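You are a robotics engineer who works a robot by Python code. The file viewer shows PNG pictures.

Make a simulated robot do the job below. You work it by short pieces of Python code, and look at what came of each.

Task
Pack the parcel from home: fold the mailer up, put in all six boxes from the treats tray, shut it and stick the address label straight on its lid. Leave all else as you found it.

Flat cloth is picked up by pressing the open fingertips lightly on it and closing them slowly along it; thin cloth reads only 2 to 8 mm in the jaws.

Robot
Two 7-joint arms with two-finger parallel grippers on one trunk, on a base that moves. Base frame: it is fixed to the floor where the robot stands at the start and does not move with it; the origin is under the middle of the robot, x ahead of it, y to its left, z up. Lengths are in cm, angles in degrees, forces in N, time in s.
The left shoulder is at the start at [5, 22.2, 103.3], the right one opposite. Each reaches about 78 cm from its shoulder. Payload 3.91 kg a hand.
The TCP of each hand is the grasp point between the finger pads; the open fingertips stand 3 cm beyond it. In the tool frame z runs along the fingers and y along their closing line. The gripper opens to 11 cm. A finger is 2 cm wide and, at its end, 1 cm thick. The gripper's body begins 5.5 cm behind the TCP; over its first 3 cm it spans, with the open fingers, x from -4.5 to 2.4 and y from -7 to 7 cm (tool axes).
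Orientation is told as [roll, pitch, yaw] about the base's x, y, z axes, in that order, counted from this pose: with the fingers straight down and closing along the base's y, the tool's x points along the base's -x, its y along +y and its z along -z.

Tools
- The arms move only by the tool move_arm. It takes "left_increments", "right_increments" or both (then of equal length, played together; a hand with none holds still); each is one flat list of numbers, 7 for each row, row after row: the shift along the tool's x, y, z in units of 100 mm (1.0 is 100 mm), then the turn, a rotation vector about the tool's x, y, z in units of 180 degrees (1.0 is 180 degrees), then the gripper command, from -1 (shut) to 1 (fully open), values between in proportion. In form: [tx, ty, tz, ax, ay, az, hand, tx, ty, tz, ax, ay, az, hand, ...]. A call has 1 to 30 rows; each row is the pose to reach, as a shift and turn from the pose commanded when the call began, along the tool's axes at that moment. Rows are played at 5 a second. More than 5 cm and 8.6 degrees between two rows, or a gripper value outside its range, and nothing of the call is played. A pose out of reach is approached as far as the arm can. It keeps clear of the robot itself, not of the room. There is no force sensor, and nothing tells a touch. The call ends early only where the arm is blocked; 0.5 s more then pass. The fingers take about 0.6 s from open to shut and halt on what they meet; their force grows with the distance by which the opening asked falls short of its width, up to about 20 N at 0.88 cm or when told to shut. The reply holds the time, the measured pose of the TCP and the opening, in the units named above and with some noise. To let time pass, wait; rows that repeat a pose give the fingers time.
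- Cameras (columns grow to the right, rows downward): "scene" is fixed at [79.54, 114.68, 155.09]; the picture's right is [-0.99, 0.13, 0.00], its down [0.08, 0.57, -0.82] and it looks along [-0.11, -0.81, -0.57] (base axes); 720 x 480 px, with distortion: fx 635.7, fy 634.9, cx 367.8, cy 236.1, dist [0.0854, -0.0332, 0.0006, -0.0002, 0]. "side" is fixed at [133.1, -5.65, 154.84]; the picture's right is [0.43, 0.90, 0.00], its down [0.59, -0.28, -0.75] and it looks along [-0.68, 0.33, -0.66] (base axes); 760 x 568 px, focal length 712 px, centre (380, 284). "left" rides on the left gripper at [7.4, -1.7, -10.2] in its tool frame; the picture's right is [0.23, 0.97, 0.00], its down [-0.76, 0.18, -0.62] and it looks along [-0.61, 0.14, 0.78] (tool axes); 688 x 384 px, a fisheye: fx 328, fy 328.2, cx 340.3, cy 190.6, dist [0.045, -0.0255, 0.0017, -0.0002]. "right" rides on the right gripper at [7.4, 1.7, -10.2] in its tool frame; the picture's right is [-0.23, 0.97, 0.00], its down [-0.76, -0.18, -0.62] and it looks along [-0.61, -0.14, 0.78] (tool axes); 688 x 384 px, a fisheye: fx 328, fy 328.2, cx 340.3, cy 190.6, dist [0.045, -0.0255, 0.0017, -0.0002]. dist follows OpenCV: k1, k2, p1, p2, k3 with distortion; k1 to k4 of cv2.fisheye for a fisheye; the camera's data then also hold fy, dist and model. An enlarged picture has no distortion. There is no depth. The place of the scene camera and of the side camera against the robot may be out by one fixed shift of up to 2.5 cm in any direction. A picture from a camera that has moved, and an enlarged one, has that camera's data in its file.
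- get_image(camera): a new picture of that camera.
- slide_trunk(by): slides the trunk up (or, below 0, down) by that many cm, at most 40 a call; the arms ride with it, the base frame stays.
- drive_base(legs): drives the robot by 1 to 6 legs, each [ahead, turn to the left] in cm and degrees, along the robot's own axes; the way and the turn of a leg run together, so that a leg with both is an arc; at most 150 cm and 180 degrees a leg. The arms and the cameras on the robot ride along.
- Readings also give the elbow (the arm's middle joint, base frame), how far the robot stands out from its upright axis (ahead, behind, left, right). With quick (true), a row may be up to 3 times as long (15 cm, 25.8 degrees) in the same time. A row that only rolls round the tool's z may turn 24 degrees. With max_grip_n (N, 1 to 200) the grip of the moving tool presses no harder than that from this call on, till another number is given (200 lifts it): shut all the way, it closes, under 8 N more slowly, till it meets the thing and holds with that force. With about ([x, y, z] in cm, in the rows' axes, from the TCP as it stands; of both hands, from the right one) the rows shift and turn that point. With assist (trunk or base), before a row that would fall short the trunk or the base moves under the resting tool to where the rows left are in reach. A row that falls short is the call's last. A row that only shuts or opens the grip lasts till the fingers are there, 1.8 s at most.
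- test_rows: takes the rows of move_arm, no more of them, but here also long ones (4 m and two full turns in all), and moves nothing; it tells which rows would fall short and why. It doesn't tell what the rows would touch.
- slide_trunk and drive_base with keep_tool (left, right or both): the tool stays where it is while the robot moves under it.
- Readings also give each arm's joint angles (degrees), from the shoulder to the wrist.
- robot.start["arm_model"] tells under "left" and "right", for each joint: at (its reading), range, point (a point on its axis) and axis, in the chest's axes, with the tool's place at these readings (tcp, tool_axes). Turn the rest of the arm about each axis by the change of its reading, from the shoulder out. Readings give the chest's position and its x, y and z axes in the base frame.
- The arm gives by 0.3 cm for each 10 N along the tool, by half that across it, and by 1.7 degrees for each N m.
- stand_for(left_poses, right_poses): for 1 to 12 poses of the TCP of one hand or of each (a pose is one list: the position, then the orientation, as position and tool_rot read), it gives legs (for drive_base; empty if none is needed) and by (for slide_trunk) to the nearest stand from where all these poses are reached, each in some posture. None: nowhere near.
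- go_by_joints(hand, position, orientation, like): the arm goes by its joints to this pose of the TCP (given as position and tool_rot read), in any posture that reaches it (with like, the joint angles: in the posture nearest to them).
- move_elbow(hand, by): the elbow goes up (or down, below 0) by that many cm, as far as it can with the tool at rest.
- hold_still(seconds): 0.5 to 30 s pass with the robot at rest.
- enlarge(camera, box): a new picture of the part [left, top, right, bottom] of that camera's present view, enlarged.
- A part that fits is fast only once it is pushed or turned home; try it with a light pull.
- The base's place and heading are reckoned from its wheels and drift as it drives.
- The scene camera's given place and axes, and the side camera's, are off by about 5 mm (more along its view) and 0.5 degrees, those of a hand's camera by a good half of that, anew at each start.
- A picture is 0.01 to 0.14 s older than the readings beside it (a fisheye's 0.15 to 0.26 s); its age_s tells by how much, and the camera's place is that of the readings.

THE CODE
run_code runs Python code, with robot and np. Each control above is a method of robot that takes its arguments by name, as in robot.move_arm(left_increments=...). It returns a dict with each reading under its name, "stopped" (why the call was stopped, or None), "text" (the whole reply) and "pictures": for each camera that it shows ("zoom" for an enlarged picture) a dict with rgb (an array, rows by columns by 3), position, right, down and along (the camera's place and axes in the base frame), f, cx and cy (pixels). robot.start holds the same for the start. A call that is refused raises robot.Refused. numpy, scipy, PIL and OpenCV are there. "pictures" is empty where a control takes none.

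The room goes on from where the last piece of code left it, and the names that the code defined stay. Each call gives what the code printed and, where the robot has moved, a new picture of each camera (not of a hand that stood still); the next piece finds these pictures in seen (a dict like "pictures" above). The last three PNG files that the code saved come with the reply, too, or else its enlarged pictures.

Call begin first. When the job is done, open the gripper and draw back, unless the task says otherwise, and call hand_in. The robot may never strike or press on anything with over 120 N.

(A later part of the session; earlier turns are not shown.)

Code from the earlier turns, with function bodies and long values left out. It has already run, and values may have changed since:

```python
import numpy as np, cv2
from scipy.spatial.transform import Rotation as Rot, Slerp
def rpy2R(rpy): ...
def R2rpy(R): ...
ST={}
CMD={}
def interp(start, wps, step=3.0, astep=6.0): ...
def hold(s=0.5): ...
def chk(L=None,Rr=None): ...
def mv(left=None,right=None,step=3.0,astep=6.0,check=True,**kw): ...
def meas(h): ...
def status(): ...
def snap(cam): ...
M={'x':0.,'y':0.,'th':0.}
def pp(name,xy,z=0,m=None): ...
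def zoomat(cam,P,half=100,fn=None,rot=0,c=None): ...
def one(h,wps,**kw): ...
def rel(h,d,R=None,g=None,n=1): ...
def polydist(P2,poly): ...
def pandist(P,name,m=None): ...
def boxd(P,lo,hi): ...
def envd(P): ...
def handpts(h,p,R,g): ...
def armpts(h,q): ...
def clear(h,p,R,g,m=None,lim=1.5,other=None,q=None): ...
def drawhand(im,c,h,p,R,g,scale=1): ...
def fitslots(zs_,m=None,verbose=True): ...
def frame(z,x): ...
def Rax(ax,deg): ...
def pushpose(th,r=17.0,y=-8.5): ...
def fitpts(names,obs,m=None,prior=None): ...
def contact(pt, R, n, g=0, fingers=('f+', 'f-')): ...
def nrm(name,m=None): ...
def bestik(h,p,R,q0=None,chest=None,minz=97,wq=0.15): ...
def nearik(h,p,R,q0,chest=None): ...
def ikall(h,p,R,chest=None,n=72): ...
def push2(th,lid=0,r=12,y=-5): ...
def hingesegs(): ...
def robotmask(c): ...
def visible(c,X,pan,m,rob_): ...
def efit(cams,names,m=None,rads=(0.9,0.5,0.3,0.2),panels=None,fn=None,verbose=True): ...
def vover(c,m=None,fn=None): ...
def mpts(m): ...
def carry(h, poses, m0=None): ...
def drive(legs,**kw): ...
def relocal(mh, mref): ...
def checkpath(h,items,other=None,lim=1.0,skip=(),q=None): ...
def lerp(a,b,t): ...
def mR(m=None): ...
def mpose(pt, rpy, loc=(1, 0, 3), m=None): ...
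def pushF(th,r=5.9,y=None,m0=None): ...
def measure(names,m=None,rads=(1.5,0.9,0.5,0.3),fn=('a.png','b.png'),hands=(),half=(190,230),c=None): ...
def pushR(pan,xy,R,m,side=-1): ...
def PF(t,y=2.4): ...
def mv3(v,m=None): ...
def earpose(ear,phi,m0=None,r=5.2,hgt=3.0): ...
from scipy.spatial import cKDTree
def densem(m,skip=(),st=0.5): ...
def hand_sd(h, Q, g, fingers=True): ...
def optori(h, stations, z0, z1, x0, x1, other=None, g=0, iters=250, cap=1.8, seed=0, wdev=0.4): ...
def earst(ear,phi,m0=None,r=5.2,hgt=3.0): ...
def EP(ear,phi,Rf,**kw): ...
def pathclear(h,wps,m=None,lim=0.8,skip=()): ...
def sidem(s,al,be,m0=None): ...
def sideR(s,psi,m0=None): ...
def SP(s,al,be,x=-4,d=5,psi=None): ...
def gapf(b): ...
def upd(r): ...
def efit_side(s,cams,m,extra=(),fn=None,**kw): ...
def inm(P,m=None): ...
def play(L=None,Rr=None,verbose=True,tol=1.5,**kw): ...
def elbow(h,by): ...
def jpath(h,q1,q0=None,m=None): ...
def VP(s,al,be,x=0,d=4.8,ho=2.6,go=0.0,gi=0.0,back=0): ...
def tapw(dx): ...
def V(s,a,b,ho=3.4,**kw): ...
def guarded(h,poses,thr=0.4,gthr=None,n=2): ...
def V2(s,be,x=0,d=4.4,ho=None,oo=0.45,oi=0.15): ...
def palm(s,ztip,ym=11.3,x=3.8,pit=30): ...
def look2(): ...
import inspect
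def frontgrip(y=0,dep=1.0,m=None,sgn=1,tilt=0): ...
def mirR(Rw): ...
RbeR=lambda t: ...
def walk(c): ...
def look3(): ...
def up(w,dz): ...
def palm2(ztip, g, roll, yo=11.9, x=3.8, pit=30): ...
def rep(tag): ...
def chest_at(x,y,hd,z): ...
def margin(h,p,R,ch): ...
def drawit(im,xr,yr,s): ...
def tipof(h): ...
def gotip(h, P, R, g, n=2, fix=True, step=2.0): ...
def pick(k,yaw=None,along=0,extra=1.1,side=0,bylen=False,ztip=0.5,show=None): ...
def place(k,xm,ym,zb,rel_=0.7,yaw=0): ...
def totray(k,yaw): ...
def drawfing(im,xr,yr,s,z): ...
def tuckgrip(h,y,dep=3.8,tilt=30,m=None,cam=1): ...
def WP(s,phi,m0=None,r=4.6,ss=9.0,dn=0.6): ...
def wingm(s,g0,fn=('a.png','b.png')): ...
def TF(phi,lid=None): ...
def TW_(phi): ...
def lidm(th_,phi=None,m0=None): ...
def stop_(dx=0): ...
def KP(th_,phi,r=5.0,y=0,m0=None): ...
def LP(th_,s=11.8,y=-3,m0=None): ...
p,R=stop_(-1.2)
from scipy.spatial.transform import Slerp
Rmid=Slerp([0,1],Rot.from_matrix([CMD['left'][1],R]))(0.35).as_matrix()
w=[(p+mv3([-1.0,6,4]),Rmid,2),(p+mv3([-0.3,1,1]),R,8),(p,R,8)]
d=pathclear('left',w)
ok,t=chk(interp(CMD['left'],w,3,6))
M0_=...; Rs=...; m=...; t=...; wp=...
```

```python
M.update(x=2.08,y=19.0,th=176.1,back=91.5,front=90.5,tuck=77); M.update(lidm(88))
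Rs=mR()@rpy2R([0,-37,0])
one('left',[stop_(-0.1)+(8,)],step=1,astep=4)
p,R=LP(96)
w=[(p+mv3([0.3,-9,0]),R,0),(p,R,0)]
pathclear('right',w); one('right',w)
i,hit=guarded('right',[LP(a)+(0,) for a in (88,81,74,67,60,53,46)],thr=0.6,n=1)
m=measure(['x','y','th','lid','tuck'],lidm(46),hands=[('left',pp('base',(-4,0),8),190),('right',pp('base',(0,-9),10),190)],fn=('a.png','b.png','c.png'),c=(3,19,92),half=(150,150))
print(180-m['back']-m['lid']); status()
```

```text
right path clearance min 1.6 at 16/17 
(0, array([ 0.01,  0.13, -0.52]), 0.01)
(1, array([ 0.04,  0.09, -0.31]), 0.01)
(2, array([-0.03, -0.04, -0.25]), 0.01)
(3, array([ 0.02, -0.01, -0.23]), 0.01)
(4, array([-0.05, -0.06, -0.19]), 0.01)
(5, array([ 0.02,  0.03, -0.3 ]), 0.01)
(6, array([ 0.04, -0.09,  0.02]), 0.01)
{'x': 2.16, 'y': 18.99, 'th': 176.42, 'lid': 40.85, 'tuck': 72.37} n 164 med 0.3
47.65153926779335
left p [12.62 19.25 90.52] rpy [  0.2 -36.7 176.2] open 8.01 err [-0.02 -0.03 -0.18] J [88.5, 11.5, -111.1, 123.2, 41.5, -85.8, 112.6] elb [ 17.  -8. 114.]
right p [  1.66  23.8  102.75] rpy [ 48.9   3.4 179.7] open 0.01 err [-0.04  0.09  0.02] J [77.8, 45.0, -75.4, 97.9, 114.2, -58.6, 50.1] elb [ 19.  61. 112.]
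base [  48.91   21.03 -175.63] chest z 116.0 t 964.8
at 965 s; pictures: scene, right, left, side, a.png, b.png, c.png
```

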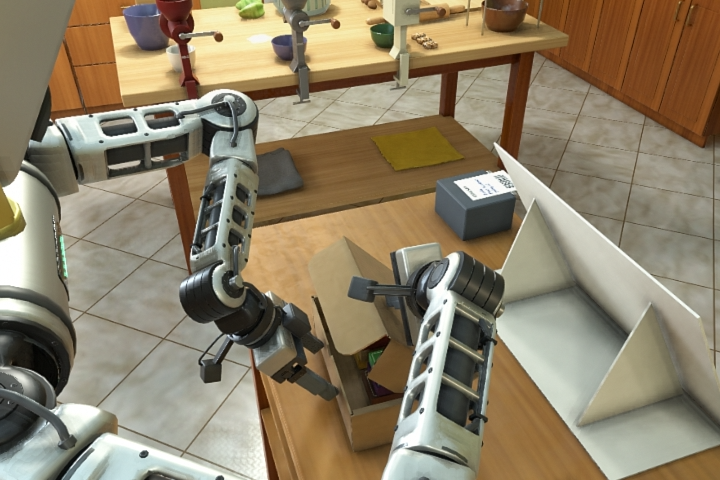

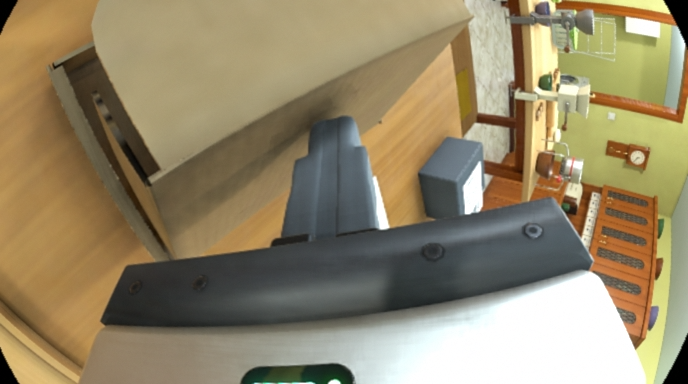

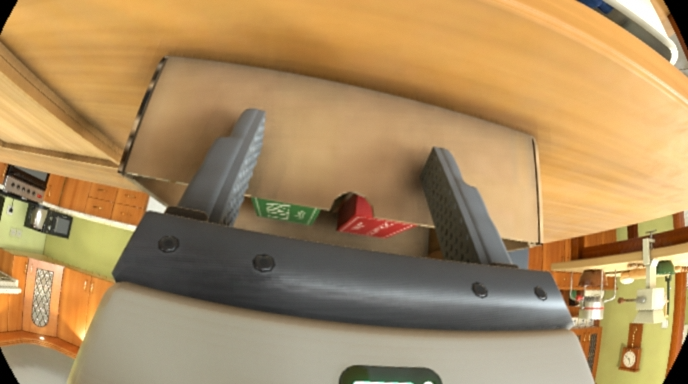

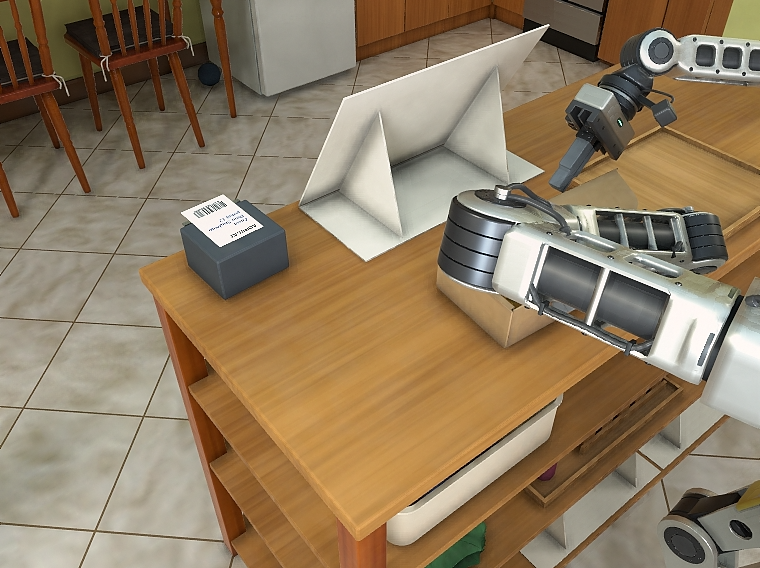

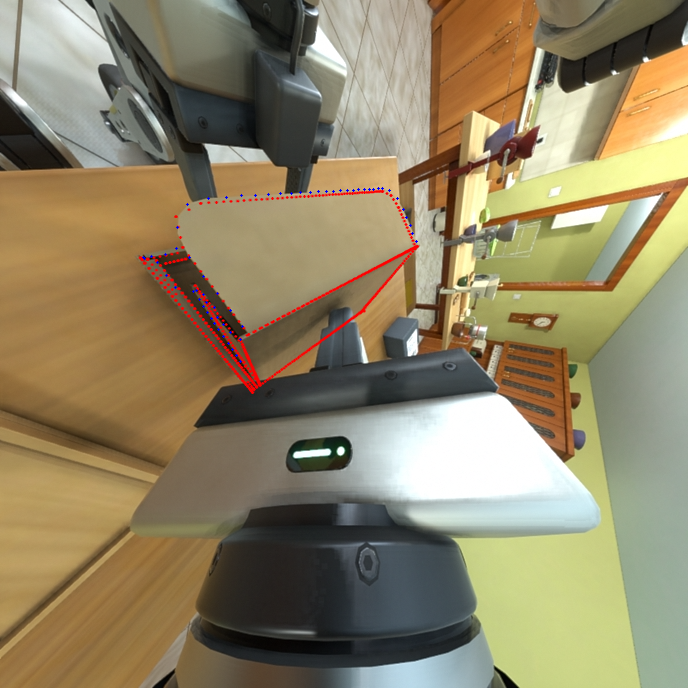

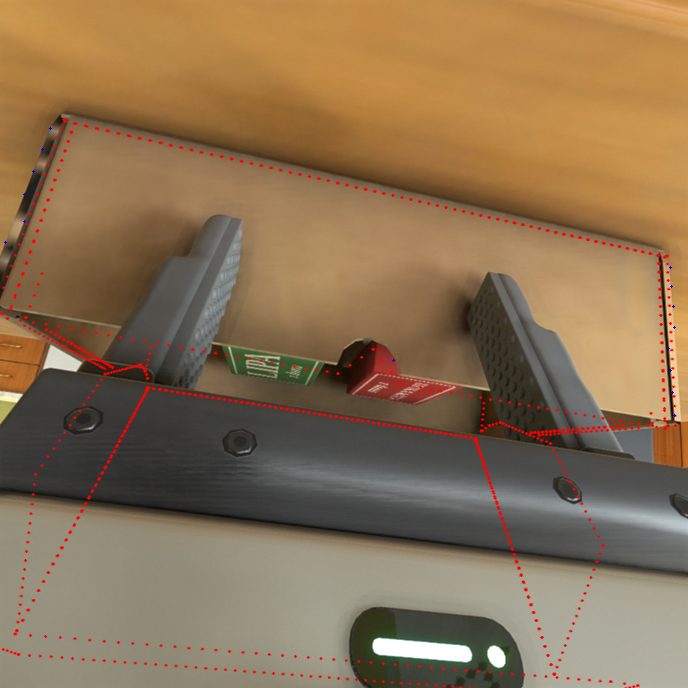

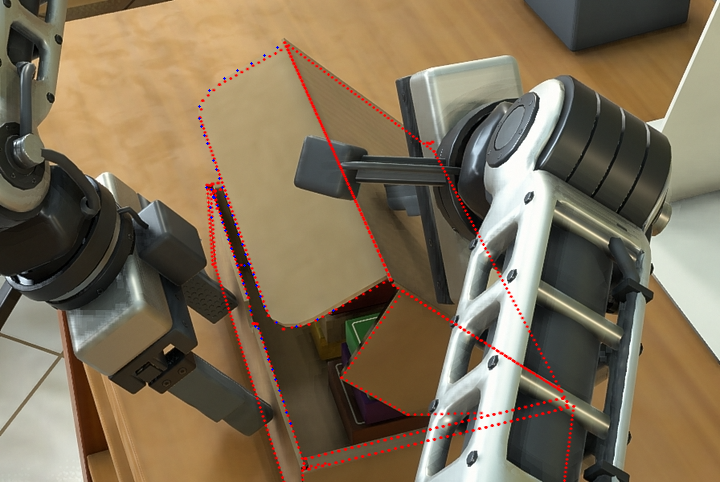

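```python
M.update(x=2.14,y=19.0,th=176.3,tuck=75)
one('right',[LP(a)+(0,) for a in (40,34,28.5)],step=1.5)
p1,R1=KP(30,52,4.6)
w=[rel('left',mv3([-3,0,0.5]),None,8),(p1+mv3([-1,0,0]),R1,8),(p1,R1,8)]
pathclear('left',w,lidm(30)); one('left',w)
one('left',[KP(30,ph_,4.6)+(8,) for ph_ in (65,75,85,95,103,110)],step=1)
m=measure(['x','y','th','lid','tuck'],lidm(30,106),hands=[('left',pp('base',(-7,0),9),190),('right',pp('base',(-5,-8),8),110)],fn=('a.png','b.png','c.png'),c=(6,19,90),half=(110,120))
print(180-m['back']-m['lid']); status()
```

```text
left path clearance min 0.1 at 9/15 [0.8 1.5 2.3 3.  2.8 2.1 1.5 0.8 0.2 0.1 0.7 1.2 1.7 2.2 1.5]
{'x': 1.93, 'y': 19.15, 'th': 174.68, 'lid': 57.4, 'tuck': 102.7} n 134 med 1.64
31.100439392520933
left p [11.44 18.5  95.67] rpy [  1.  -33.5 174.8] open 8.08 err [ 0.36  0.08 -0.51] J [91.6, 15.7, -102.4, 123.9, 51.6, -87.0, 103.5] elb [ 17. -10. 117.]
right p [  3.62  23.45 100.53] rpy [ 48.2   2.3 178.7] open 0.01 err [-0.47  0.01  0.46] J [75.5, 46.9, -77.4, 104.0, 109.1, -53.9, 53.8] elb [ 20.  61. 112.]
base [  48.91   21.03 -175.63] chest z 116.63 t 969.4
at 969 s; pictures: scene, right, left, side, a.png, b.png, c.png
```

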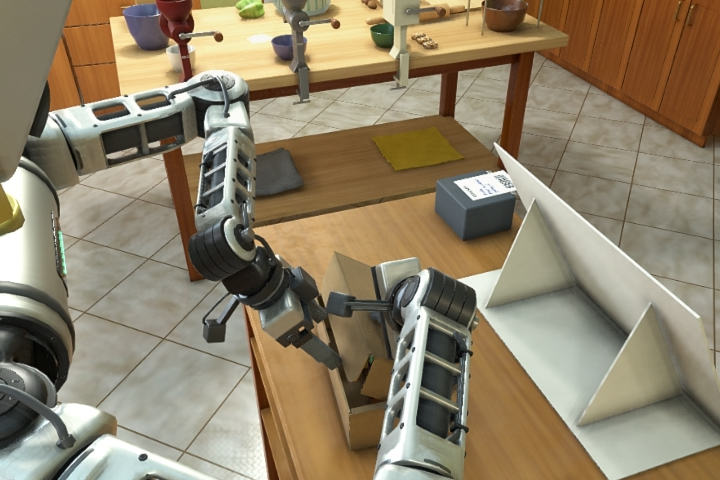

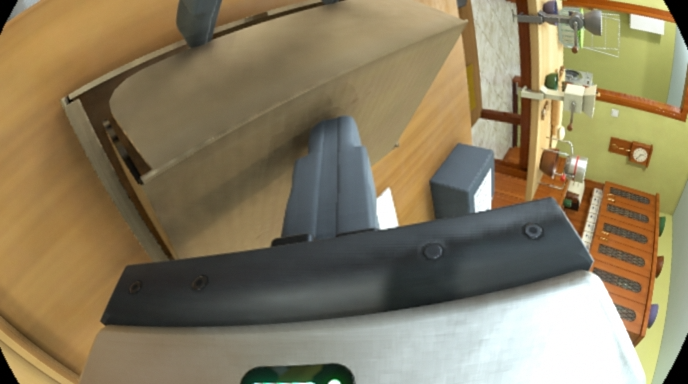

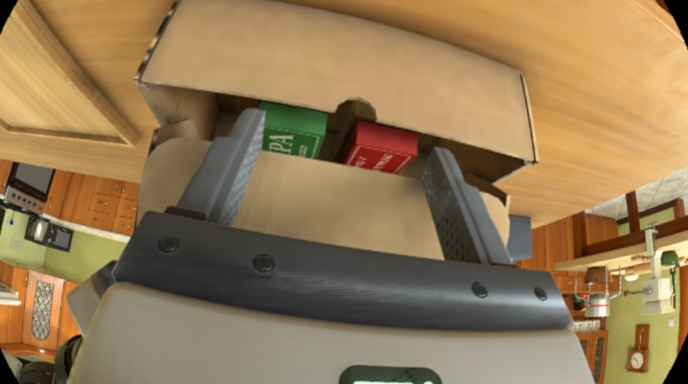

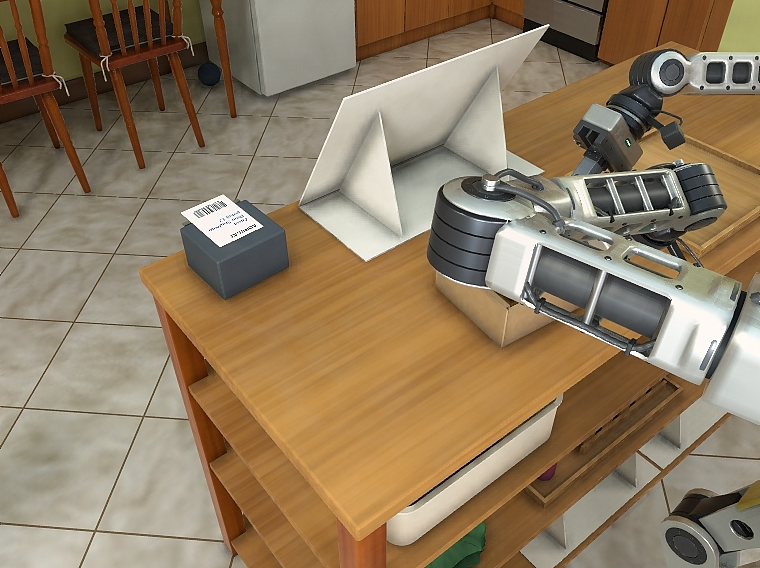

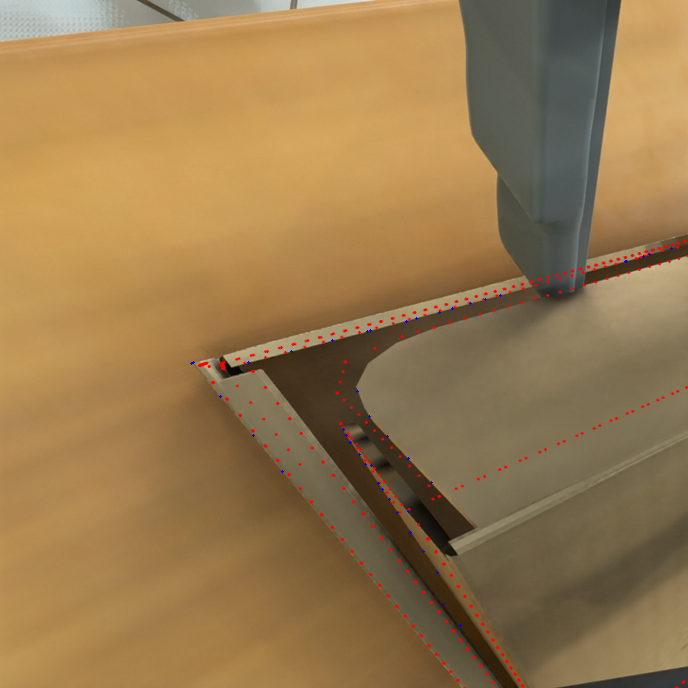

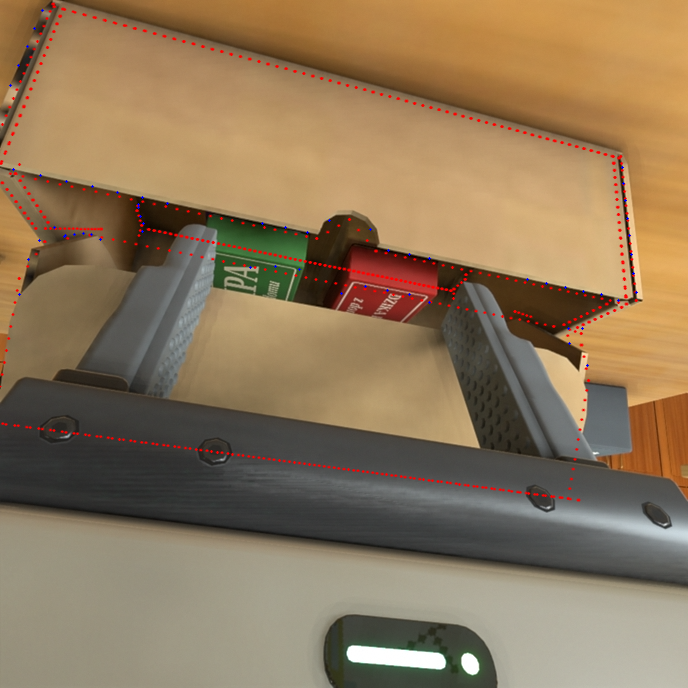

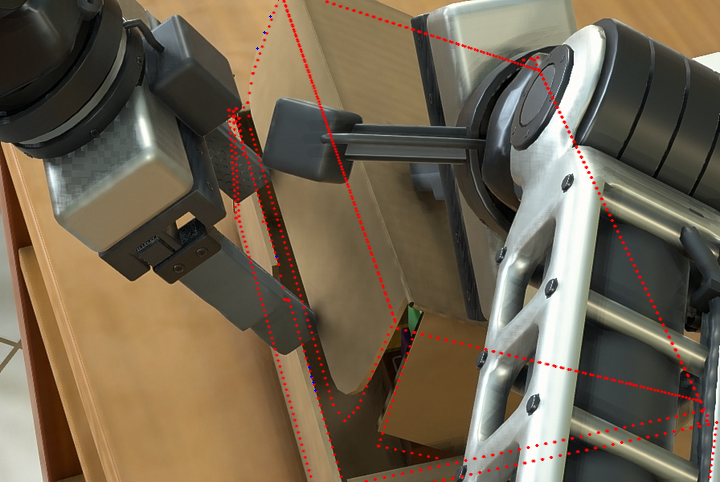

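```python
HL=handpts('left',*meas('left'),8); HR=handpts('right',*meas('right'),0)
HL['arm']=armpts('left',np.array(ST['left_joint angles'])); HR['arm']=armpts('right',np.array(ST['right_joint angles']))
for a in HL: print(a,{b:round(float(cKDTree(HR[b]).query(HL[a])[0].min()),1) for b in HR})
print(LAST['text'][:600] if isinstance(LAST,dict) and 'text' in LAST else type(LAST))
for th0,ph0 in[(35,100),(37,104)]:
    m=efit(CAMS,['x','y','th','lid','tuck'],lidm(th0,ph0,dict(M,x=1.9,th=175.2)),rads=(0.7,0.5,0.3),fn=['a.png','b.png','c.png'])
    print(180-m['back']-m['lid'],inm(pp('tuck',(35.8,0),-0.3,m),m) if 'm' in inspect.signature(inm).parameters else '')
```

```text
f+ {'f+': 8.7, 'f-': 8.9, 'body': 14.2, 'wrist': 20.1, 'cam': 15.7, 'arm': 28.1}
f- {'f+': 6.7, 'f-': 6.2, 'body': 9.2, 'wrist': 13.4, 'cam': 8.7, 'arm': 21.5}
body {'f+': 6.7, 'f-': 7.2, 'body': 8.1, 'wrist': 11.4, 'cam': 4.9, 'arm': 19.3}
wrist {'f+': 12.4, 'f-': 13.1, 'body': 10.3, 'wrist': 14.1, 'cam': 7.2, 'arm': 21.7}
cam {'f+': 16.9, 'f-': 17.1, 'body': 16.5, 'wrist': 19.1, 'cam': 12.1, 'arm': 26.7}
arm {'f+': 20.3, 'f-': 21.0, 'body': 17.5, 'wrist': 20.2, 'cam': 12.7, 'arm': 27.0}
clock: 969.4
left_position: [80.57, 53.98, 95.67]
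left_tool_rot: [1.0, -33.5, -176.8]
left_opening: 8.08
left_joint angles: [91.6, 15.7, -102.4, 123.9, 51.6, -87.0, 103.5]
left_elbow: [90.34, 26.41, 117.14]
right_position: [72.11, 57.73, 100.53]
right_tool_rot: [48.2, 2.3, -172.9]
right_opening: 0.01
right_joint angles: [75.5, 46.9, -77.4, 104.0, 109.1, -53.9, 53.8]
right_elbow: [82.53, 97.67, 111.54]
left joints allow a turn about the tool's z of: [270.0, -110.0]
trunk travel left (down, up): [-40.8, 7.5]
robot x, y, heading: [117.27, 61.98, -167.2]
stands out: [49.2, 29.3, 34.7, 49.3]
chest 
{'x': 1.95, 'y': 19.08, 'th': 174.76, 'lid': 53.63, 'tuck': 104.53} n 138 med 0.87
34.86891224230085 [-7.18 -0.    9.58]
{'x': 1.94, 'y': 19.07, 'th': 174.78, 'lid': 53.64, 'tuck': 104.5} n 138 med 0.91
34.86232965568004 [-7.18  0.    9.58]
at 969 s; pictures: a.png, b.png, c.png
```

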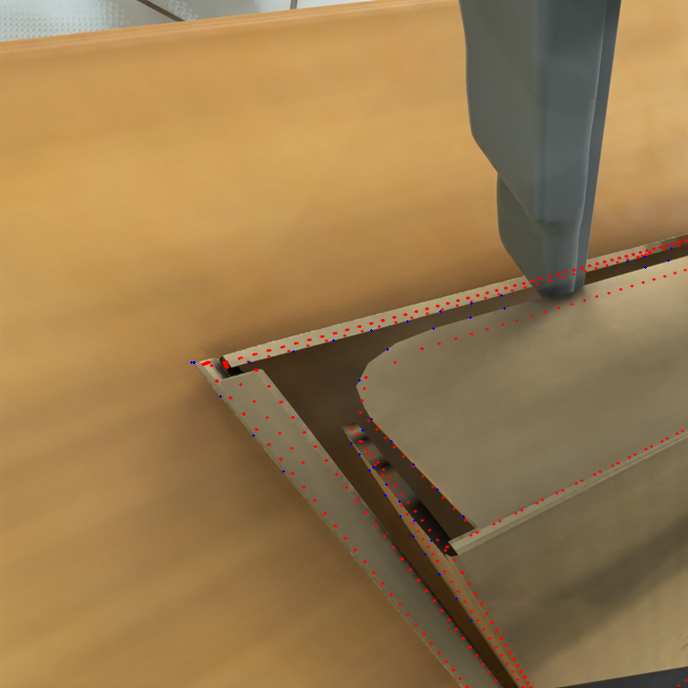

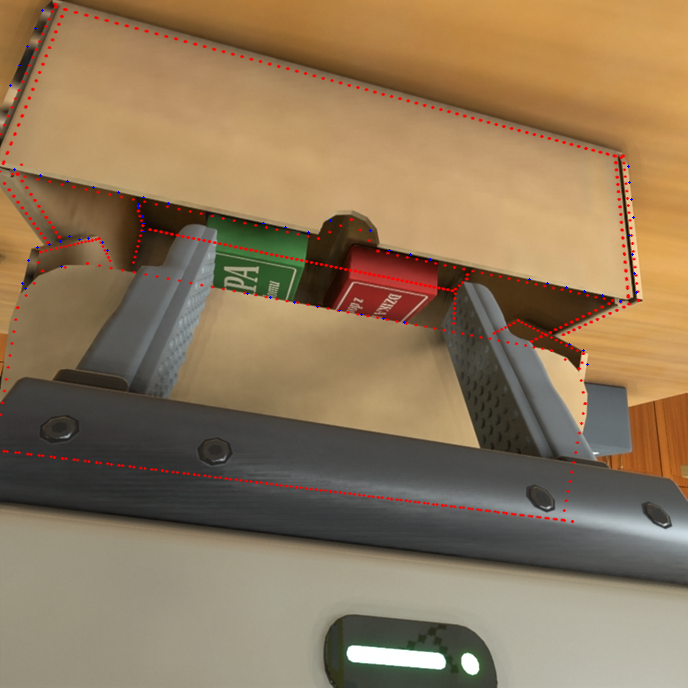

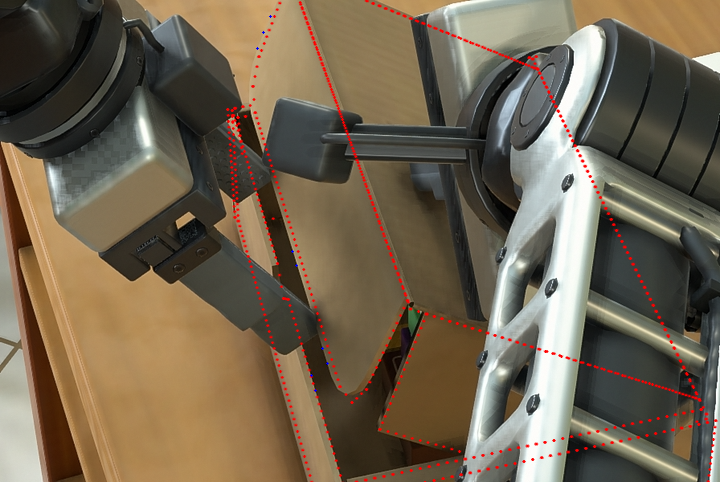

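```python
M.update(x=1.95,y=19.07,th=174.9)
mv(left=[KP(30,106,4.6,y=2.3)+(8,4)],right=[LP(29,y=-5.5)+(0,4)],step=0.8)
print((meas('left')[0]-CMD['left'][0])@mR(),(meas('right')[0]-CMD['right'][0])@mR())
def tuckm(th0,ph0,fn=('a.png','b.png','c.png')):
    m=measure(['x','y','th','lid','tuck'],lidm(th0,ph0),rads=(0.7,0.5,0.3),hands=[('left',pp('base',(-7,0),9),190),('right',pp('base',(-5,-8),8),90)],fn=fn,c=(6,19,90),half=(110,120))
    print('lid',180-m['back']-m['lid'],'tip',inm(pp('tuck',(35.8,0),-0.3,m),m)); return m
m=tuckm(31,104)
```

```text
[-0.04 -0.07 -0.04] [-0.23 -0.05 -0.14]
{'x': 1.8, 'y': 19.58, 'th': 172.62, 'lid': 59.41, 'tuck': 104.3} n 147 med 0.69
lid 29.091219517844486 tip [-7.38  0.    8.11]
at 971 s; pictures: scene, right, left, side, a.png, b.png, c.png
```

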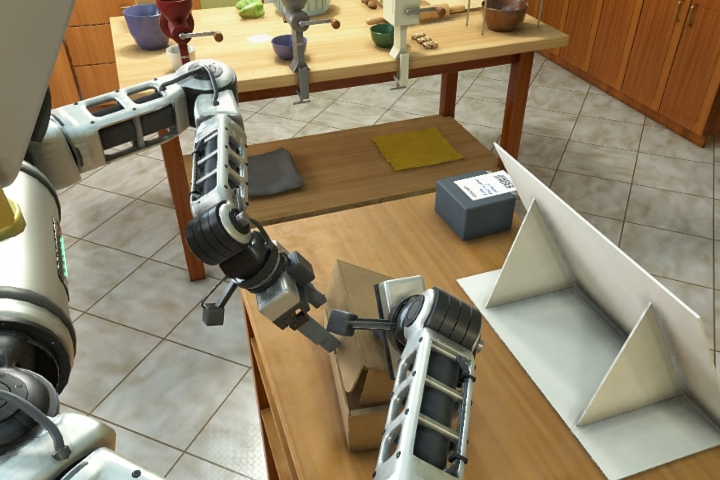

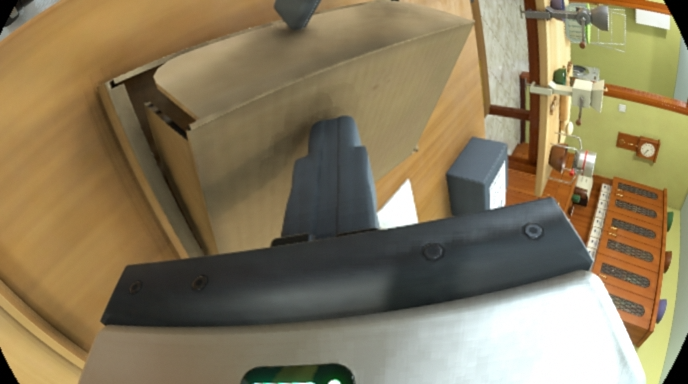

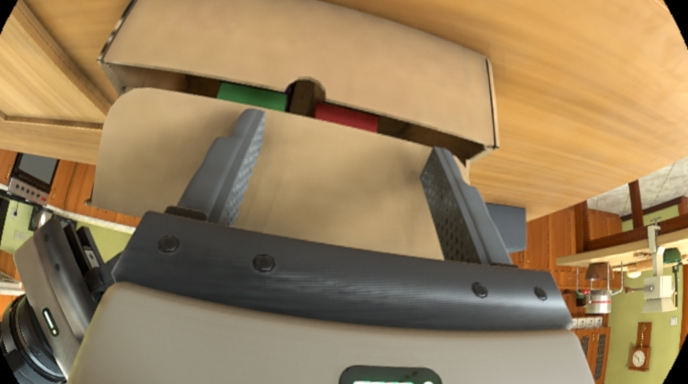

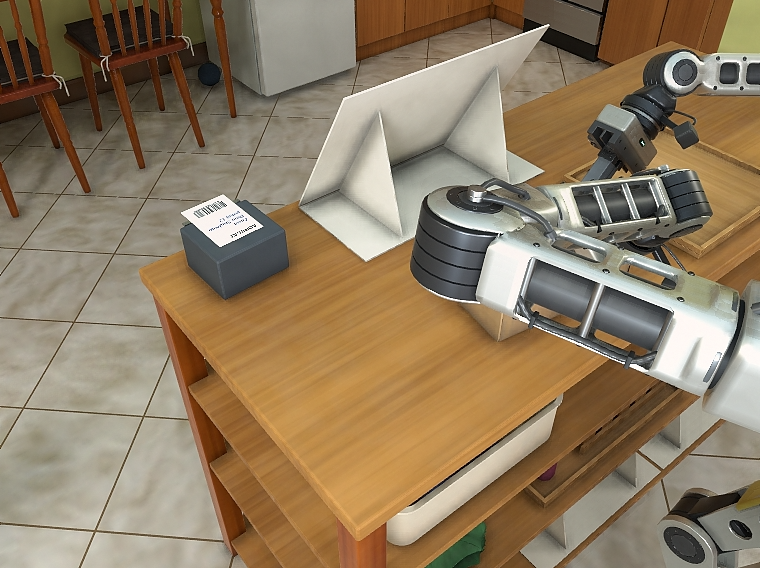

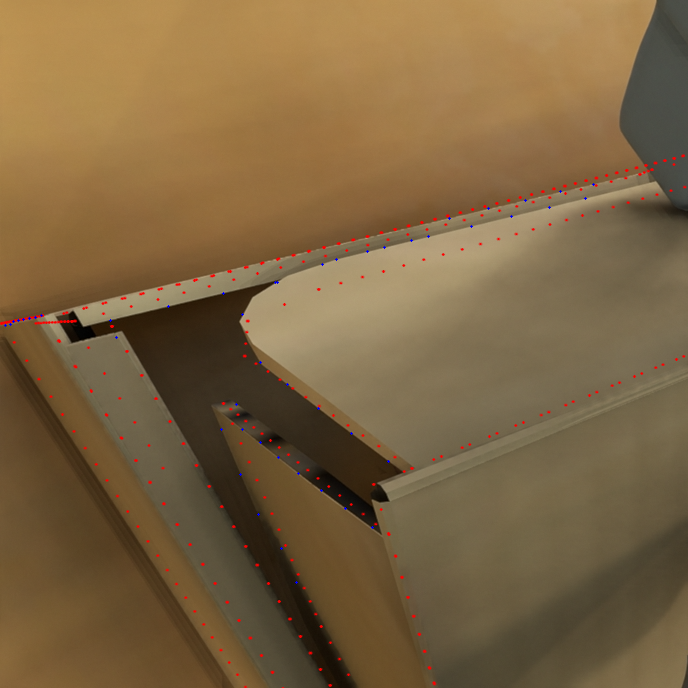

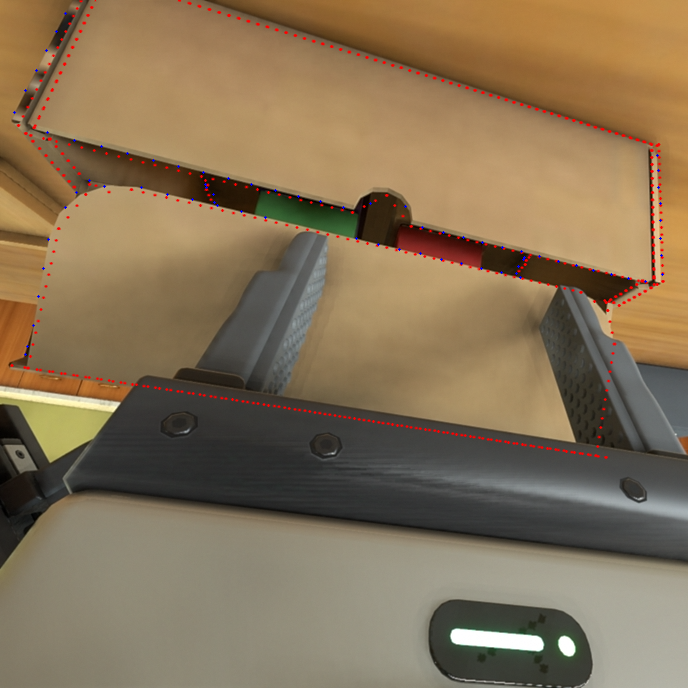

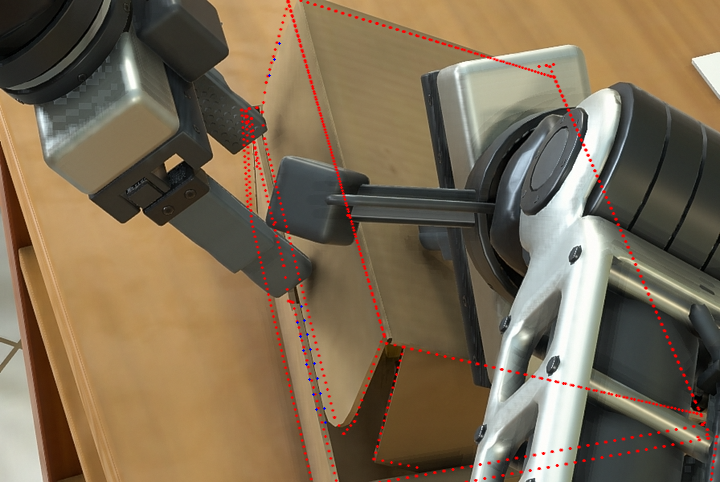

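```python
print(M)
status()
```

```text
{'x': 1.95, 'y': 19.07, 'th': 174.9, 'front': 90.5, 'back': 91.5, 'lid': 0.5, 'tuck': 75, 'feL': 87, 'beL': 90.14270685553863, 'wingL': 90, 'outL': 90, 'spL': 90.0, 'inL': 90.0, 'feR': 90, 'beR': 90, 'wingR': 93, 'outR': 90, 'spR': 90.0, 'inR': 90.0}
left p [11.02 16.02 96.23] rpy [  0.4 -35.2 174.7] open 8.07 err [ 0.05  0.07 -0.04] J [94.2, 21.7, -103.2, 127.9, 50.9, -84.6, 102.0] elb [ 18. -13. 118.]
right p [  4.41  25.99 100.01] rpy [ 47.4   3.1 177.9] open 0.01 err [ 0.24  0.03 -0.14] J [74.7, 51.4, -76.6, 106.3, 110.4, -55.1, 52.9] elb [ 21.  63. 111.]
base [  48.91   21.03 -175.63] chest z 116.01 t 970.7
at 971 s; pictures: none, as the robot has not moved
```

```python
M.update(x=1.8,y=19.58,th=172.6)
m=tuckm(29,103)
print(m)
```

```text
{'x': 1.51, 'y': 19.81, 'th': 171.28, 'lid': 59.89, 'tuck': 102.59} n 149 med 0.57
lid 28.610396899953685 tip [-7.57  0.    8.05]
{'x': 1.5138173943726727, 'y': 19.805831927164373, 'th': 171.27529144889021, 'front': 90.5, 'back': 91.5, 'lid': 59.889603100046315, 'tuck': 102.59491345608882, 'feL': 87, 'beL': 90.14270685553863, 'wingL': 90, 'outL': 90, 'spL': 90.0, 'inL': 90.0, 'feR': 90, 'beR': 90, 'wingR': 93, 'outR': 90, 'spR': 90.0, 'inR': 90.0}
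at 971 s; pictures: a.png, b.png, c.png
```

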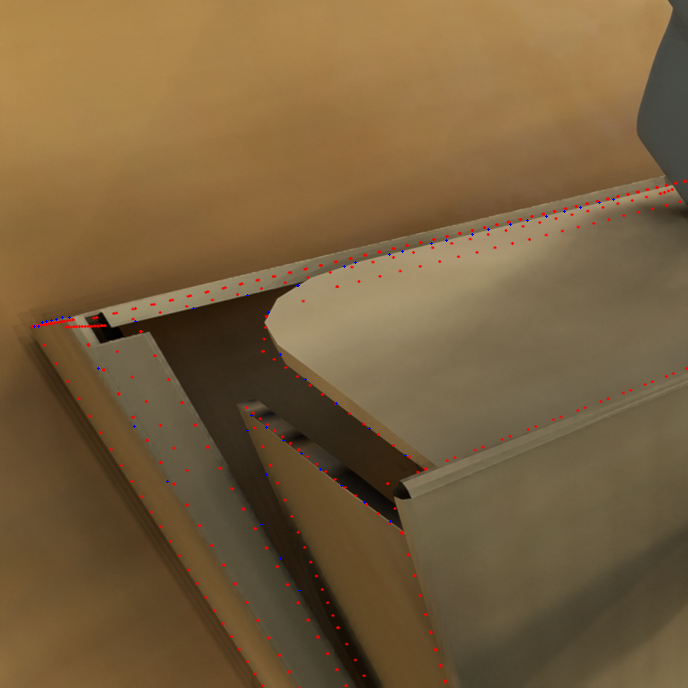

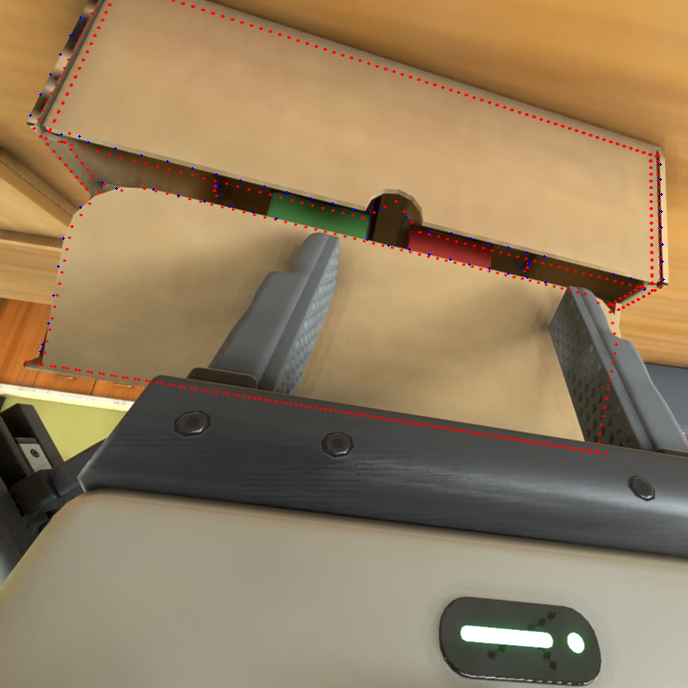

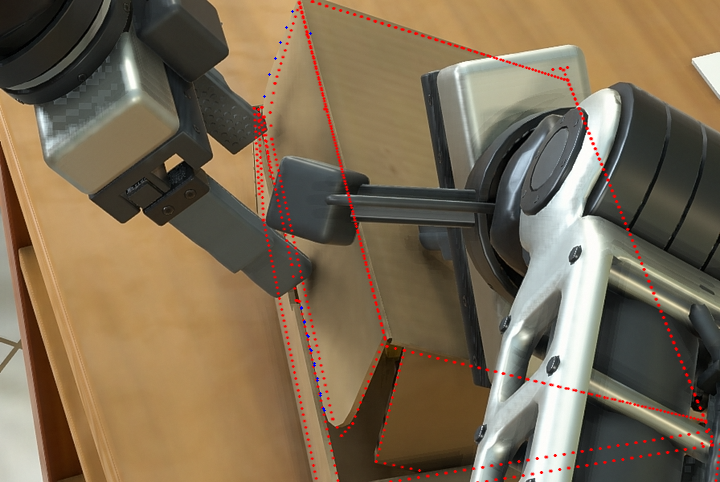

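```python
M.update(x=1.65,y=19.7,th=171.9)
hold(30); hold(30)
p,R=KP(28.8,103,4.6,y=2.3); print('now',inm(CMD['left'][0]),'model',inm(p))
p,R=KP(28.8,109,4.6,y=1.5); print(inm(p), R2rpy(R))
one('left',[(p,R,8,4)],step=0.5)
hold(10)
status()
m=tuckm(28.8,108)
```

```text
now [-9.76  2.39 11.97] model [-9.55  2.3  11.75]
[-9.09  1.5  11.61] [  0.  -35.  171.9]
left p [10.34 16.99 95.76] rpy [  0.4 -34.9 172. ] open 8.04 err [-0.1   0.06 -0.15] J [93.7, 20.8, -103.4, 125.8, 50.4, -82.3, 99.0] elb [ 18. -12. 117.]
right p [  4.41  25.99 100.03] rpy [ 47.3   3.  177.9] open 0.01 err [ 0.24  0.03 -0.12] J [74.7, 51.4, -76.6, 106.3, 110.4, -55.3, 52.9] elb [ 21.  63. 111.]
base [  48.91   21.03 -175.63] chest z 116.01 t 1041.8
{'x': 1.14, 'y': 19.99, 'th': 172.56, 'lid': 61.21, 'tuck': 101.49} n 127 med 0.89
lid 27.285466683568252 tip [-7.7  -0.    7.74]
at 1042 s; pictures: scene, left, side, a.png, b.png, c.png
```

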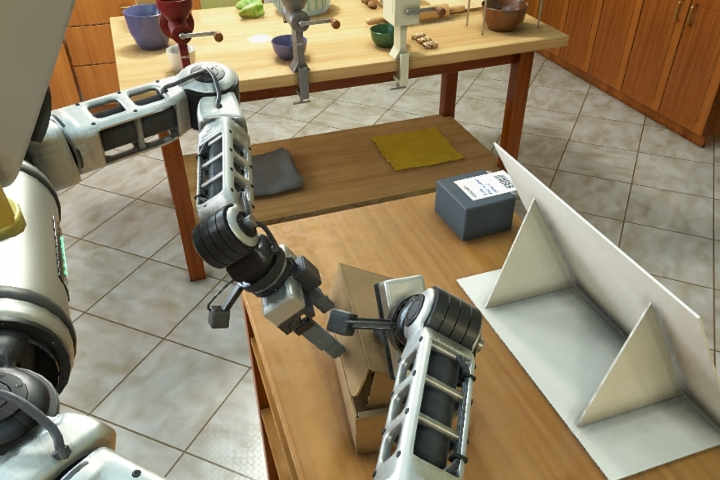

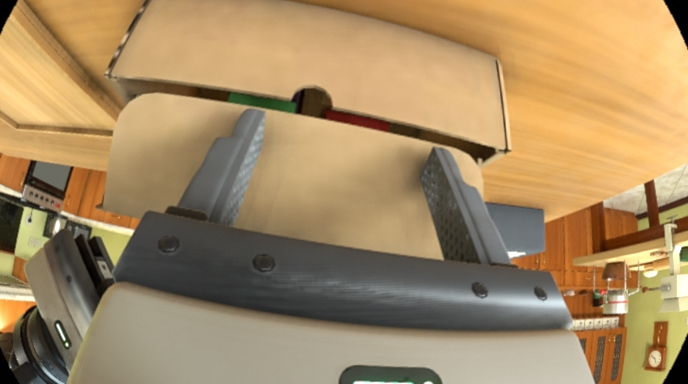

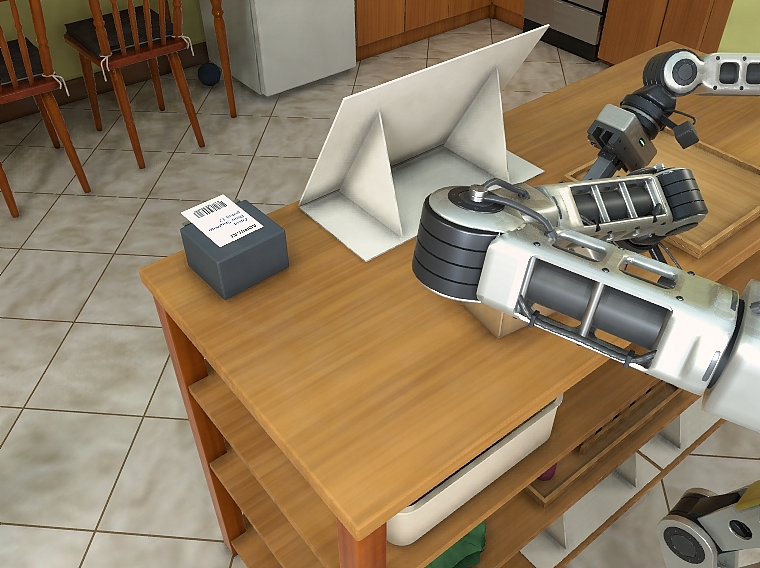

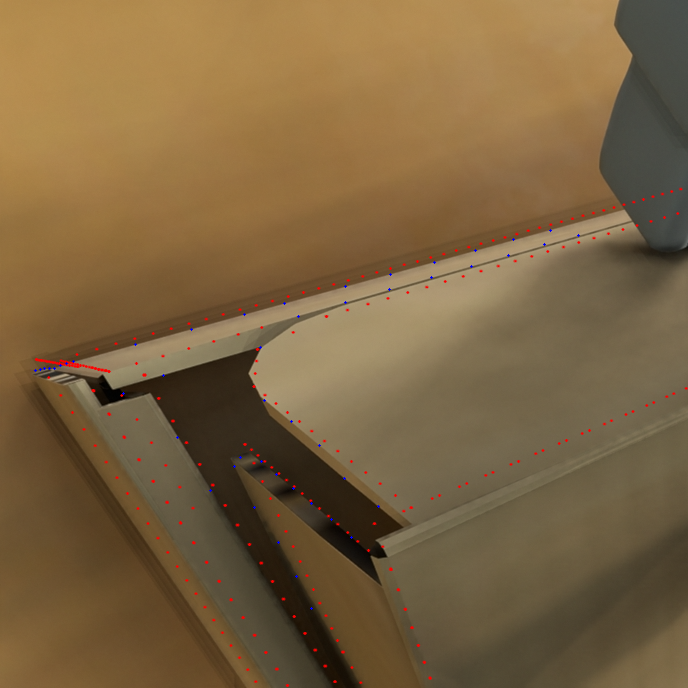

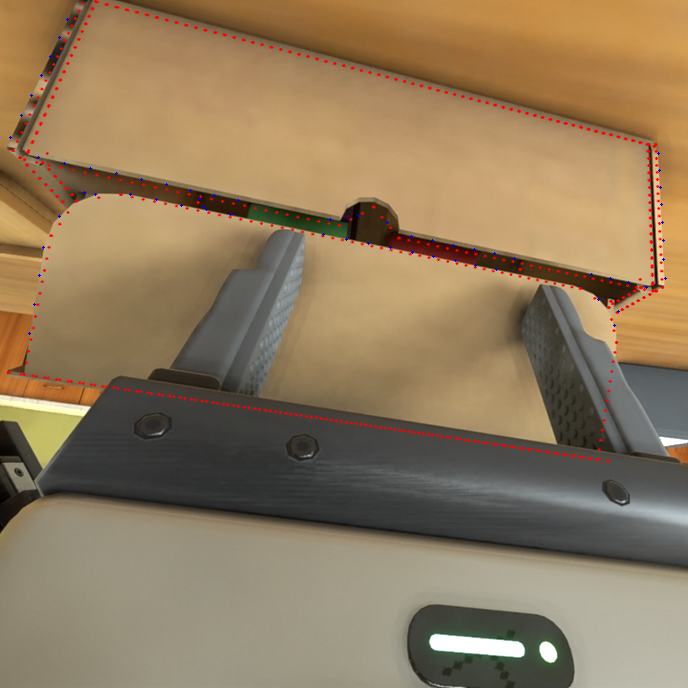

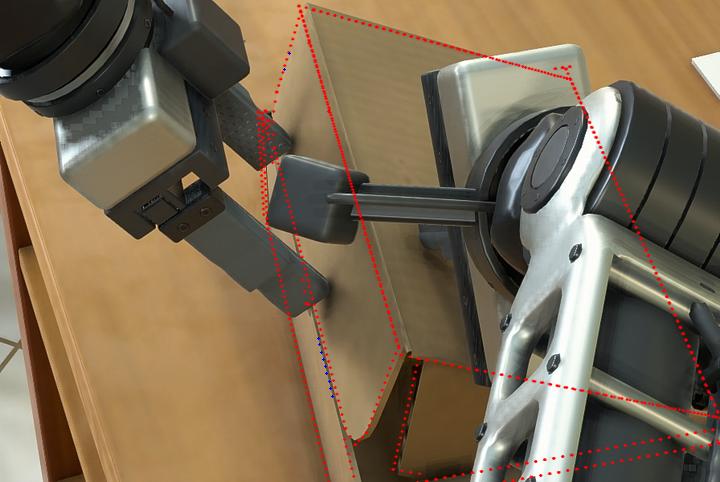

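```python
M.update(x=1.14,y=19.95,th=172.5)
print('cam R',inm(snap('right')['position']))
for th_ in (27.3,25,23):
    p,R=LP(th_,y=-5.5); print(th_,inm(p),'cmd',inm(CMD['right'][0]),'meas',inm(meas('right')[0]))
d=LP(23.3,y=-5.5)[0]-LP(27.3,y=-5.5)[0]; print(d)
one('right',[(CMD['right'][0]+d,None,None,5)],step=0.4)
hold(0.5)
status()
zoomat('right',pp('base',(-7.3,-7),7.3),50,'a.png'); zoomat('left',pp('base',(-7,0),9),190,'b.png'); zoomat('scene',pp('base',(-6,-6),8),50,'c.png')
```

```text
cam R [ -8.43 -13.21  24.54]
27.3 [-1.79 -7.05 15.56] cmd [-2.22 -6.35 15.85] meas [-2.45 -6.41 15.73]
25 [-2.04 -7.04 15.16] cmd [-2.22 -6.35 15.85] meas [-2.45 -6.41 15.73]
23 [-2.25 -7.03 14.8 ] cmd [-2.22 -6.35 15.85] meas [-2.45 -6.41 15.73]
[ 0.42 -0.08 -0.7 ]
left p [10.38 16.98 95.74] rpy [  0.5 -34.8 171.9] open 7.98 err [-0.06  0.04 -0.17] J [93.6, 20.8, -103.4, 125.9, 50.5, -82.2, 98.8] elb [ 18. -12. 117.]
right p [ 4.61 25.84 99.4 ] rpy [ 47.3   3.1 177.9] open 0.01 err [ 0.02 -0.04 -0.05] J [73.9, 51.7, -76.9, 107.0, 109.5, -54.3, 53.0] elb [ 21.  63. 111.]
base [  48.91   21.03 -175.63] chest z 116.01 t 1043.6
at 1044 s; pictures: scene, right, side, a.png, b.png, c.png
```

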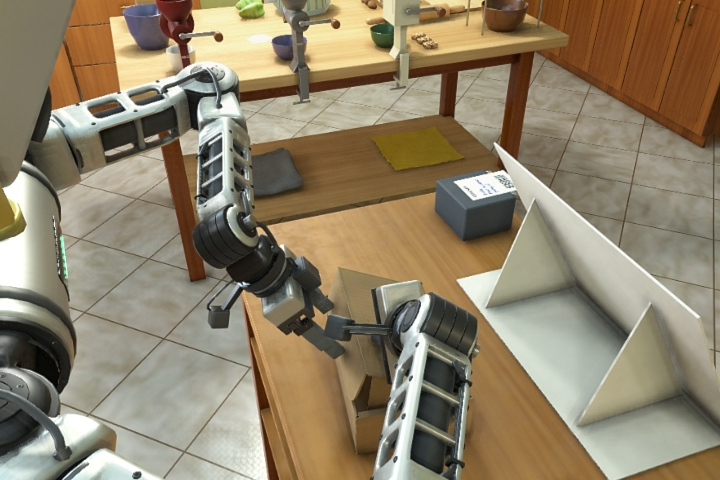

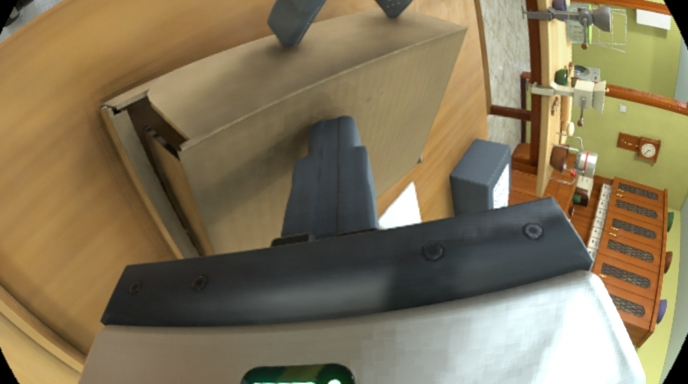

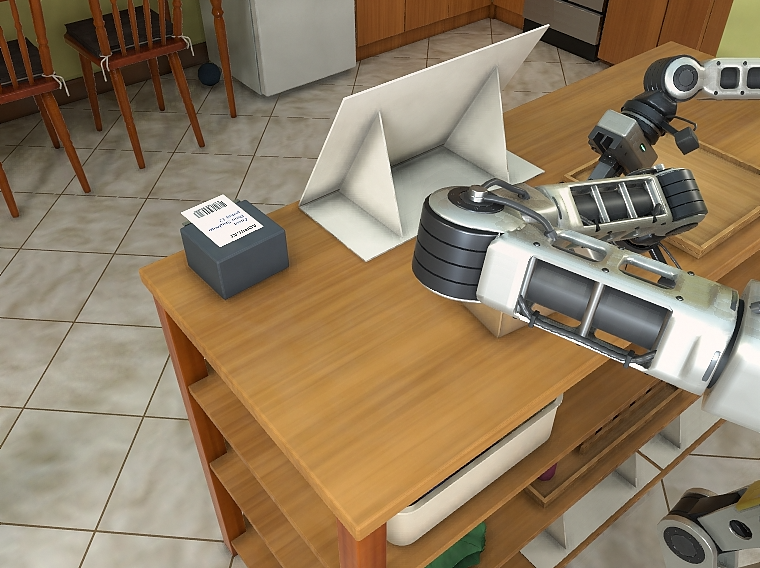

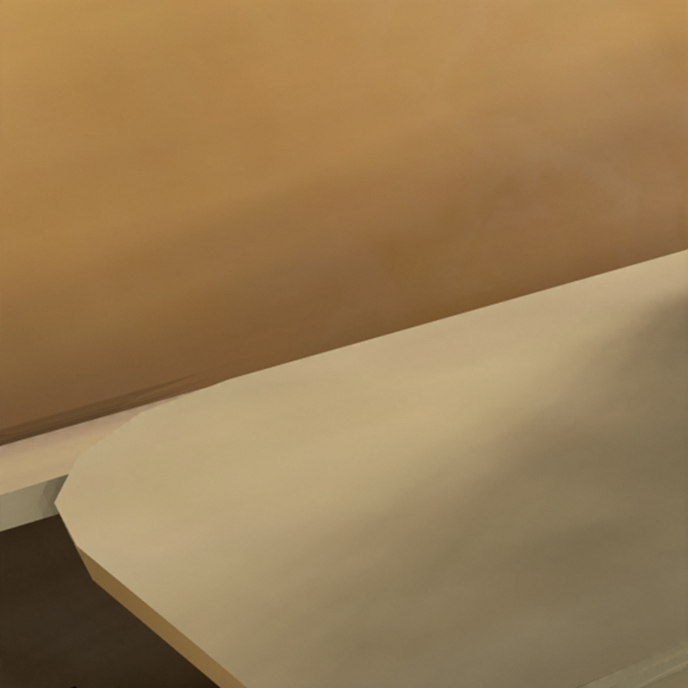

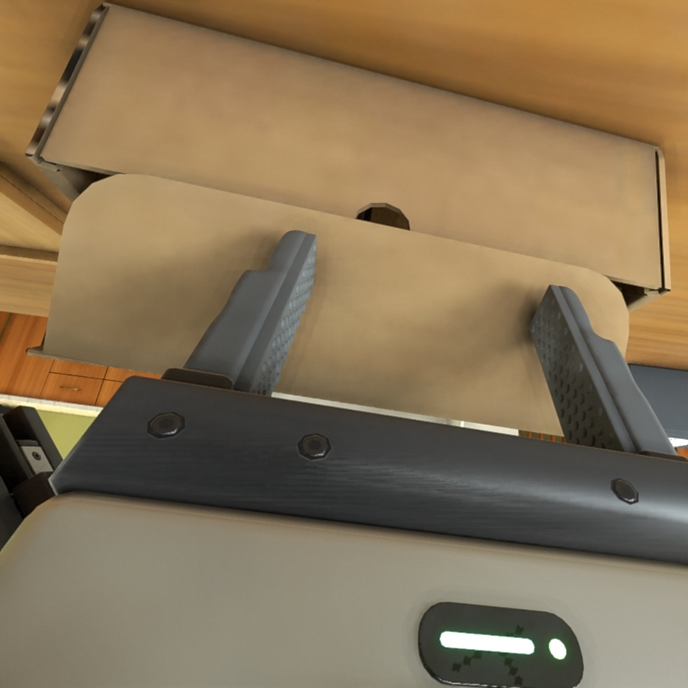

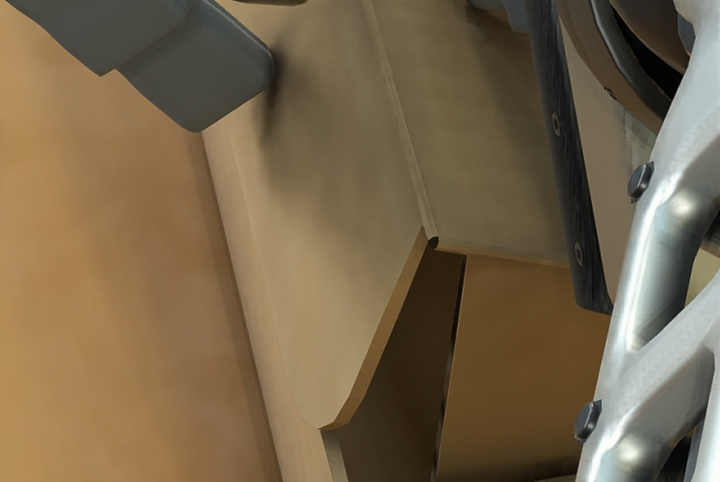

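```python
m=tuckm(24,95)
m=efit(CAMS,['x','y','th','lid','tuck','front','back'],m,rads=(0.5,0.3,0.2),fn=['a.png','b.png','c.png'])
print('lid',180-m['back']-m['lid'],'tip',inm(pp('tuck',(35.8,0),-0.3,m),m))
```

```text
{'x': 0.73, 'y': 20.26, 'th': 172.02, 'lid': 65.1, 'tuck': 97.57} n 108 med 0.41
lid 23.397291546721036 tip [-8.13 -0.    6.84]
{'x': 0.78, 'y': 20.29, 'th': 172.38, 'lid': 66.14, 'tuck': 96.56, 'front': 84.09, 'back': 90.52} n 127 med 0.36
lid 23.34161198067487 tip [-8.12  0.    6.87]
at 1044 s; pictures: a.png, b.png, c.png
```

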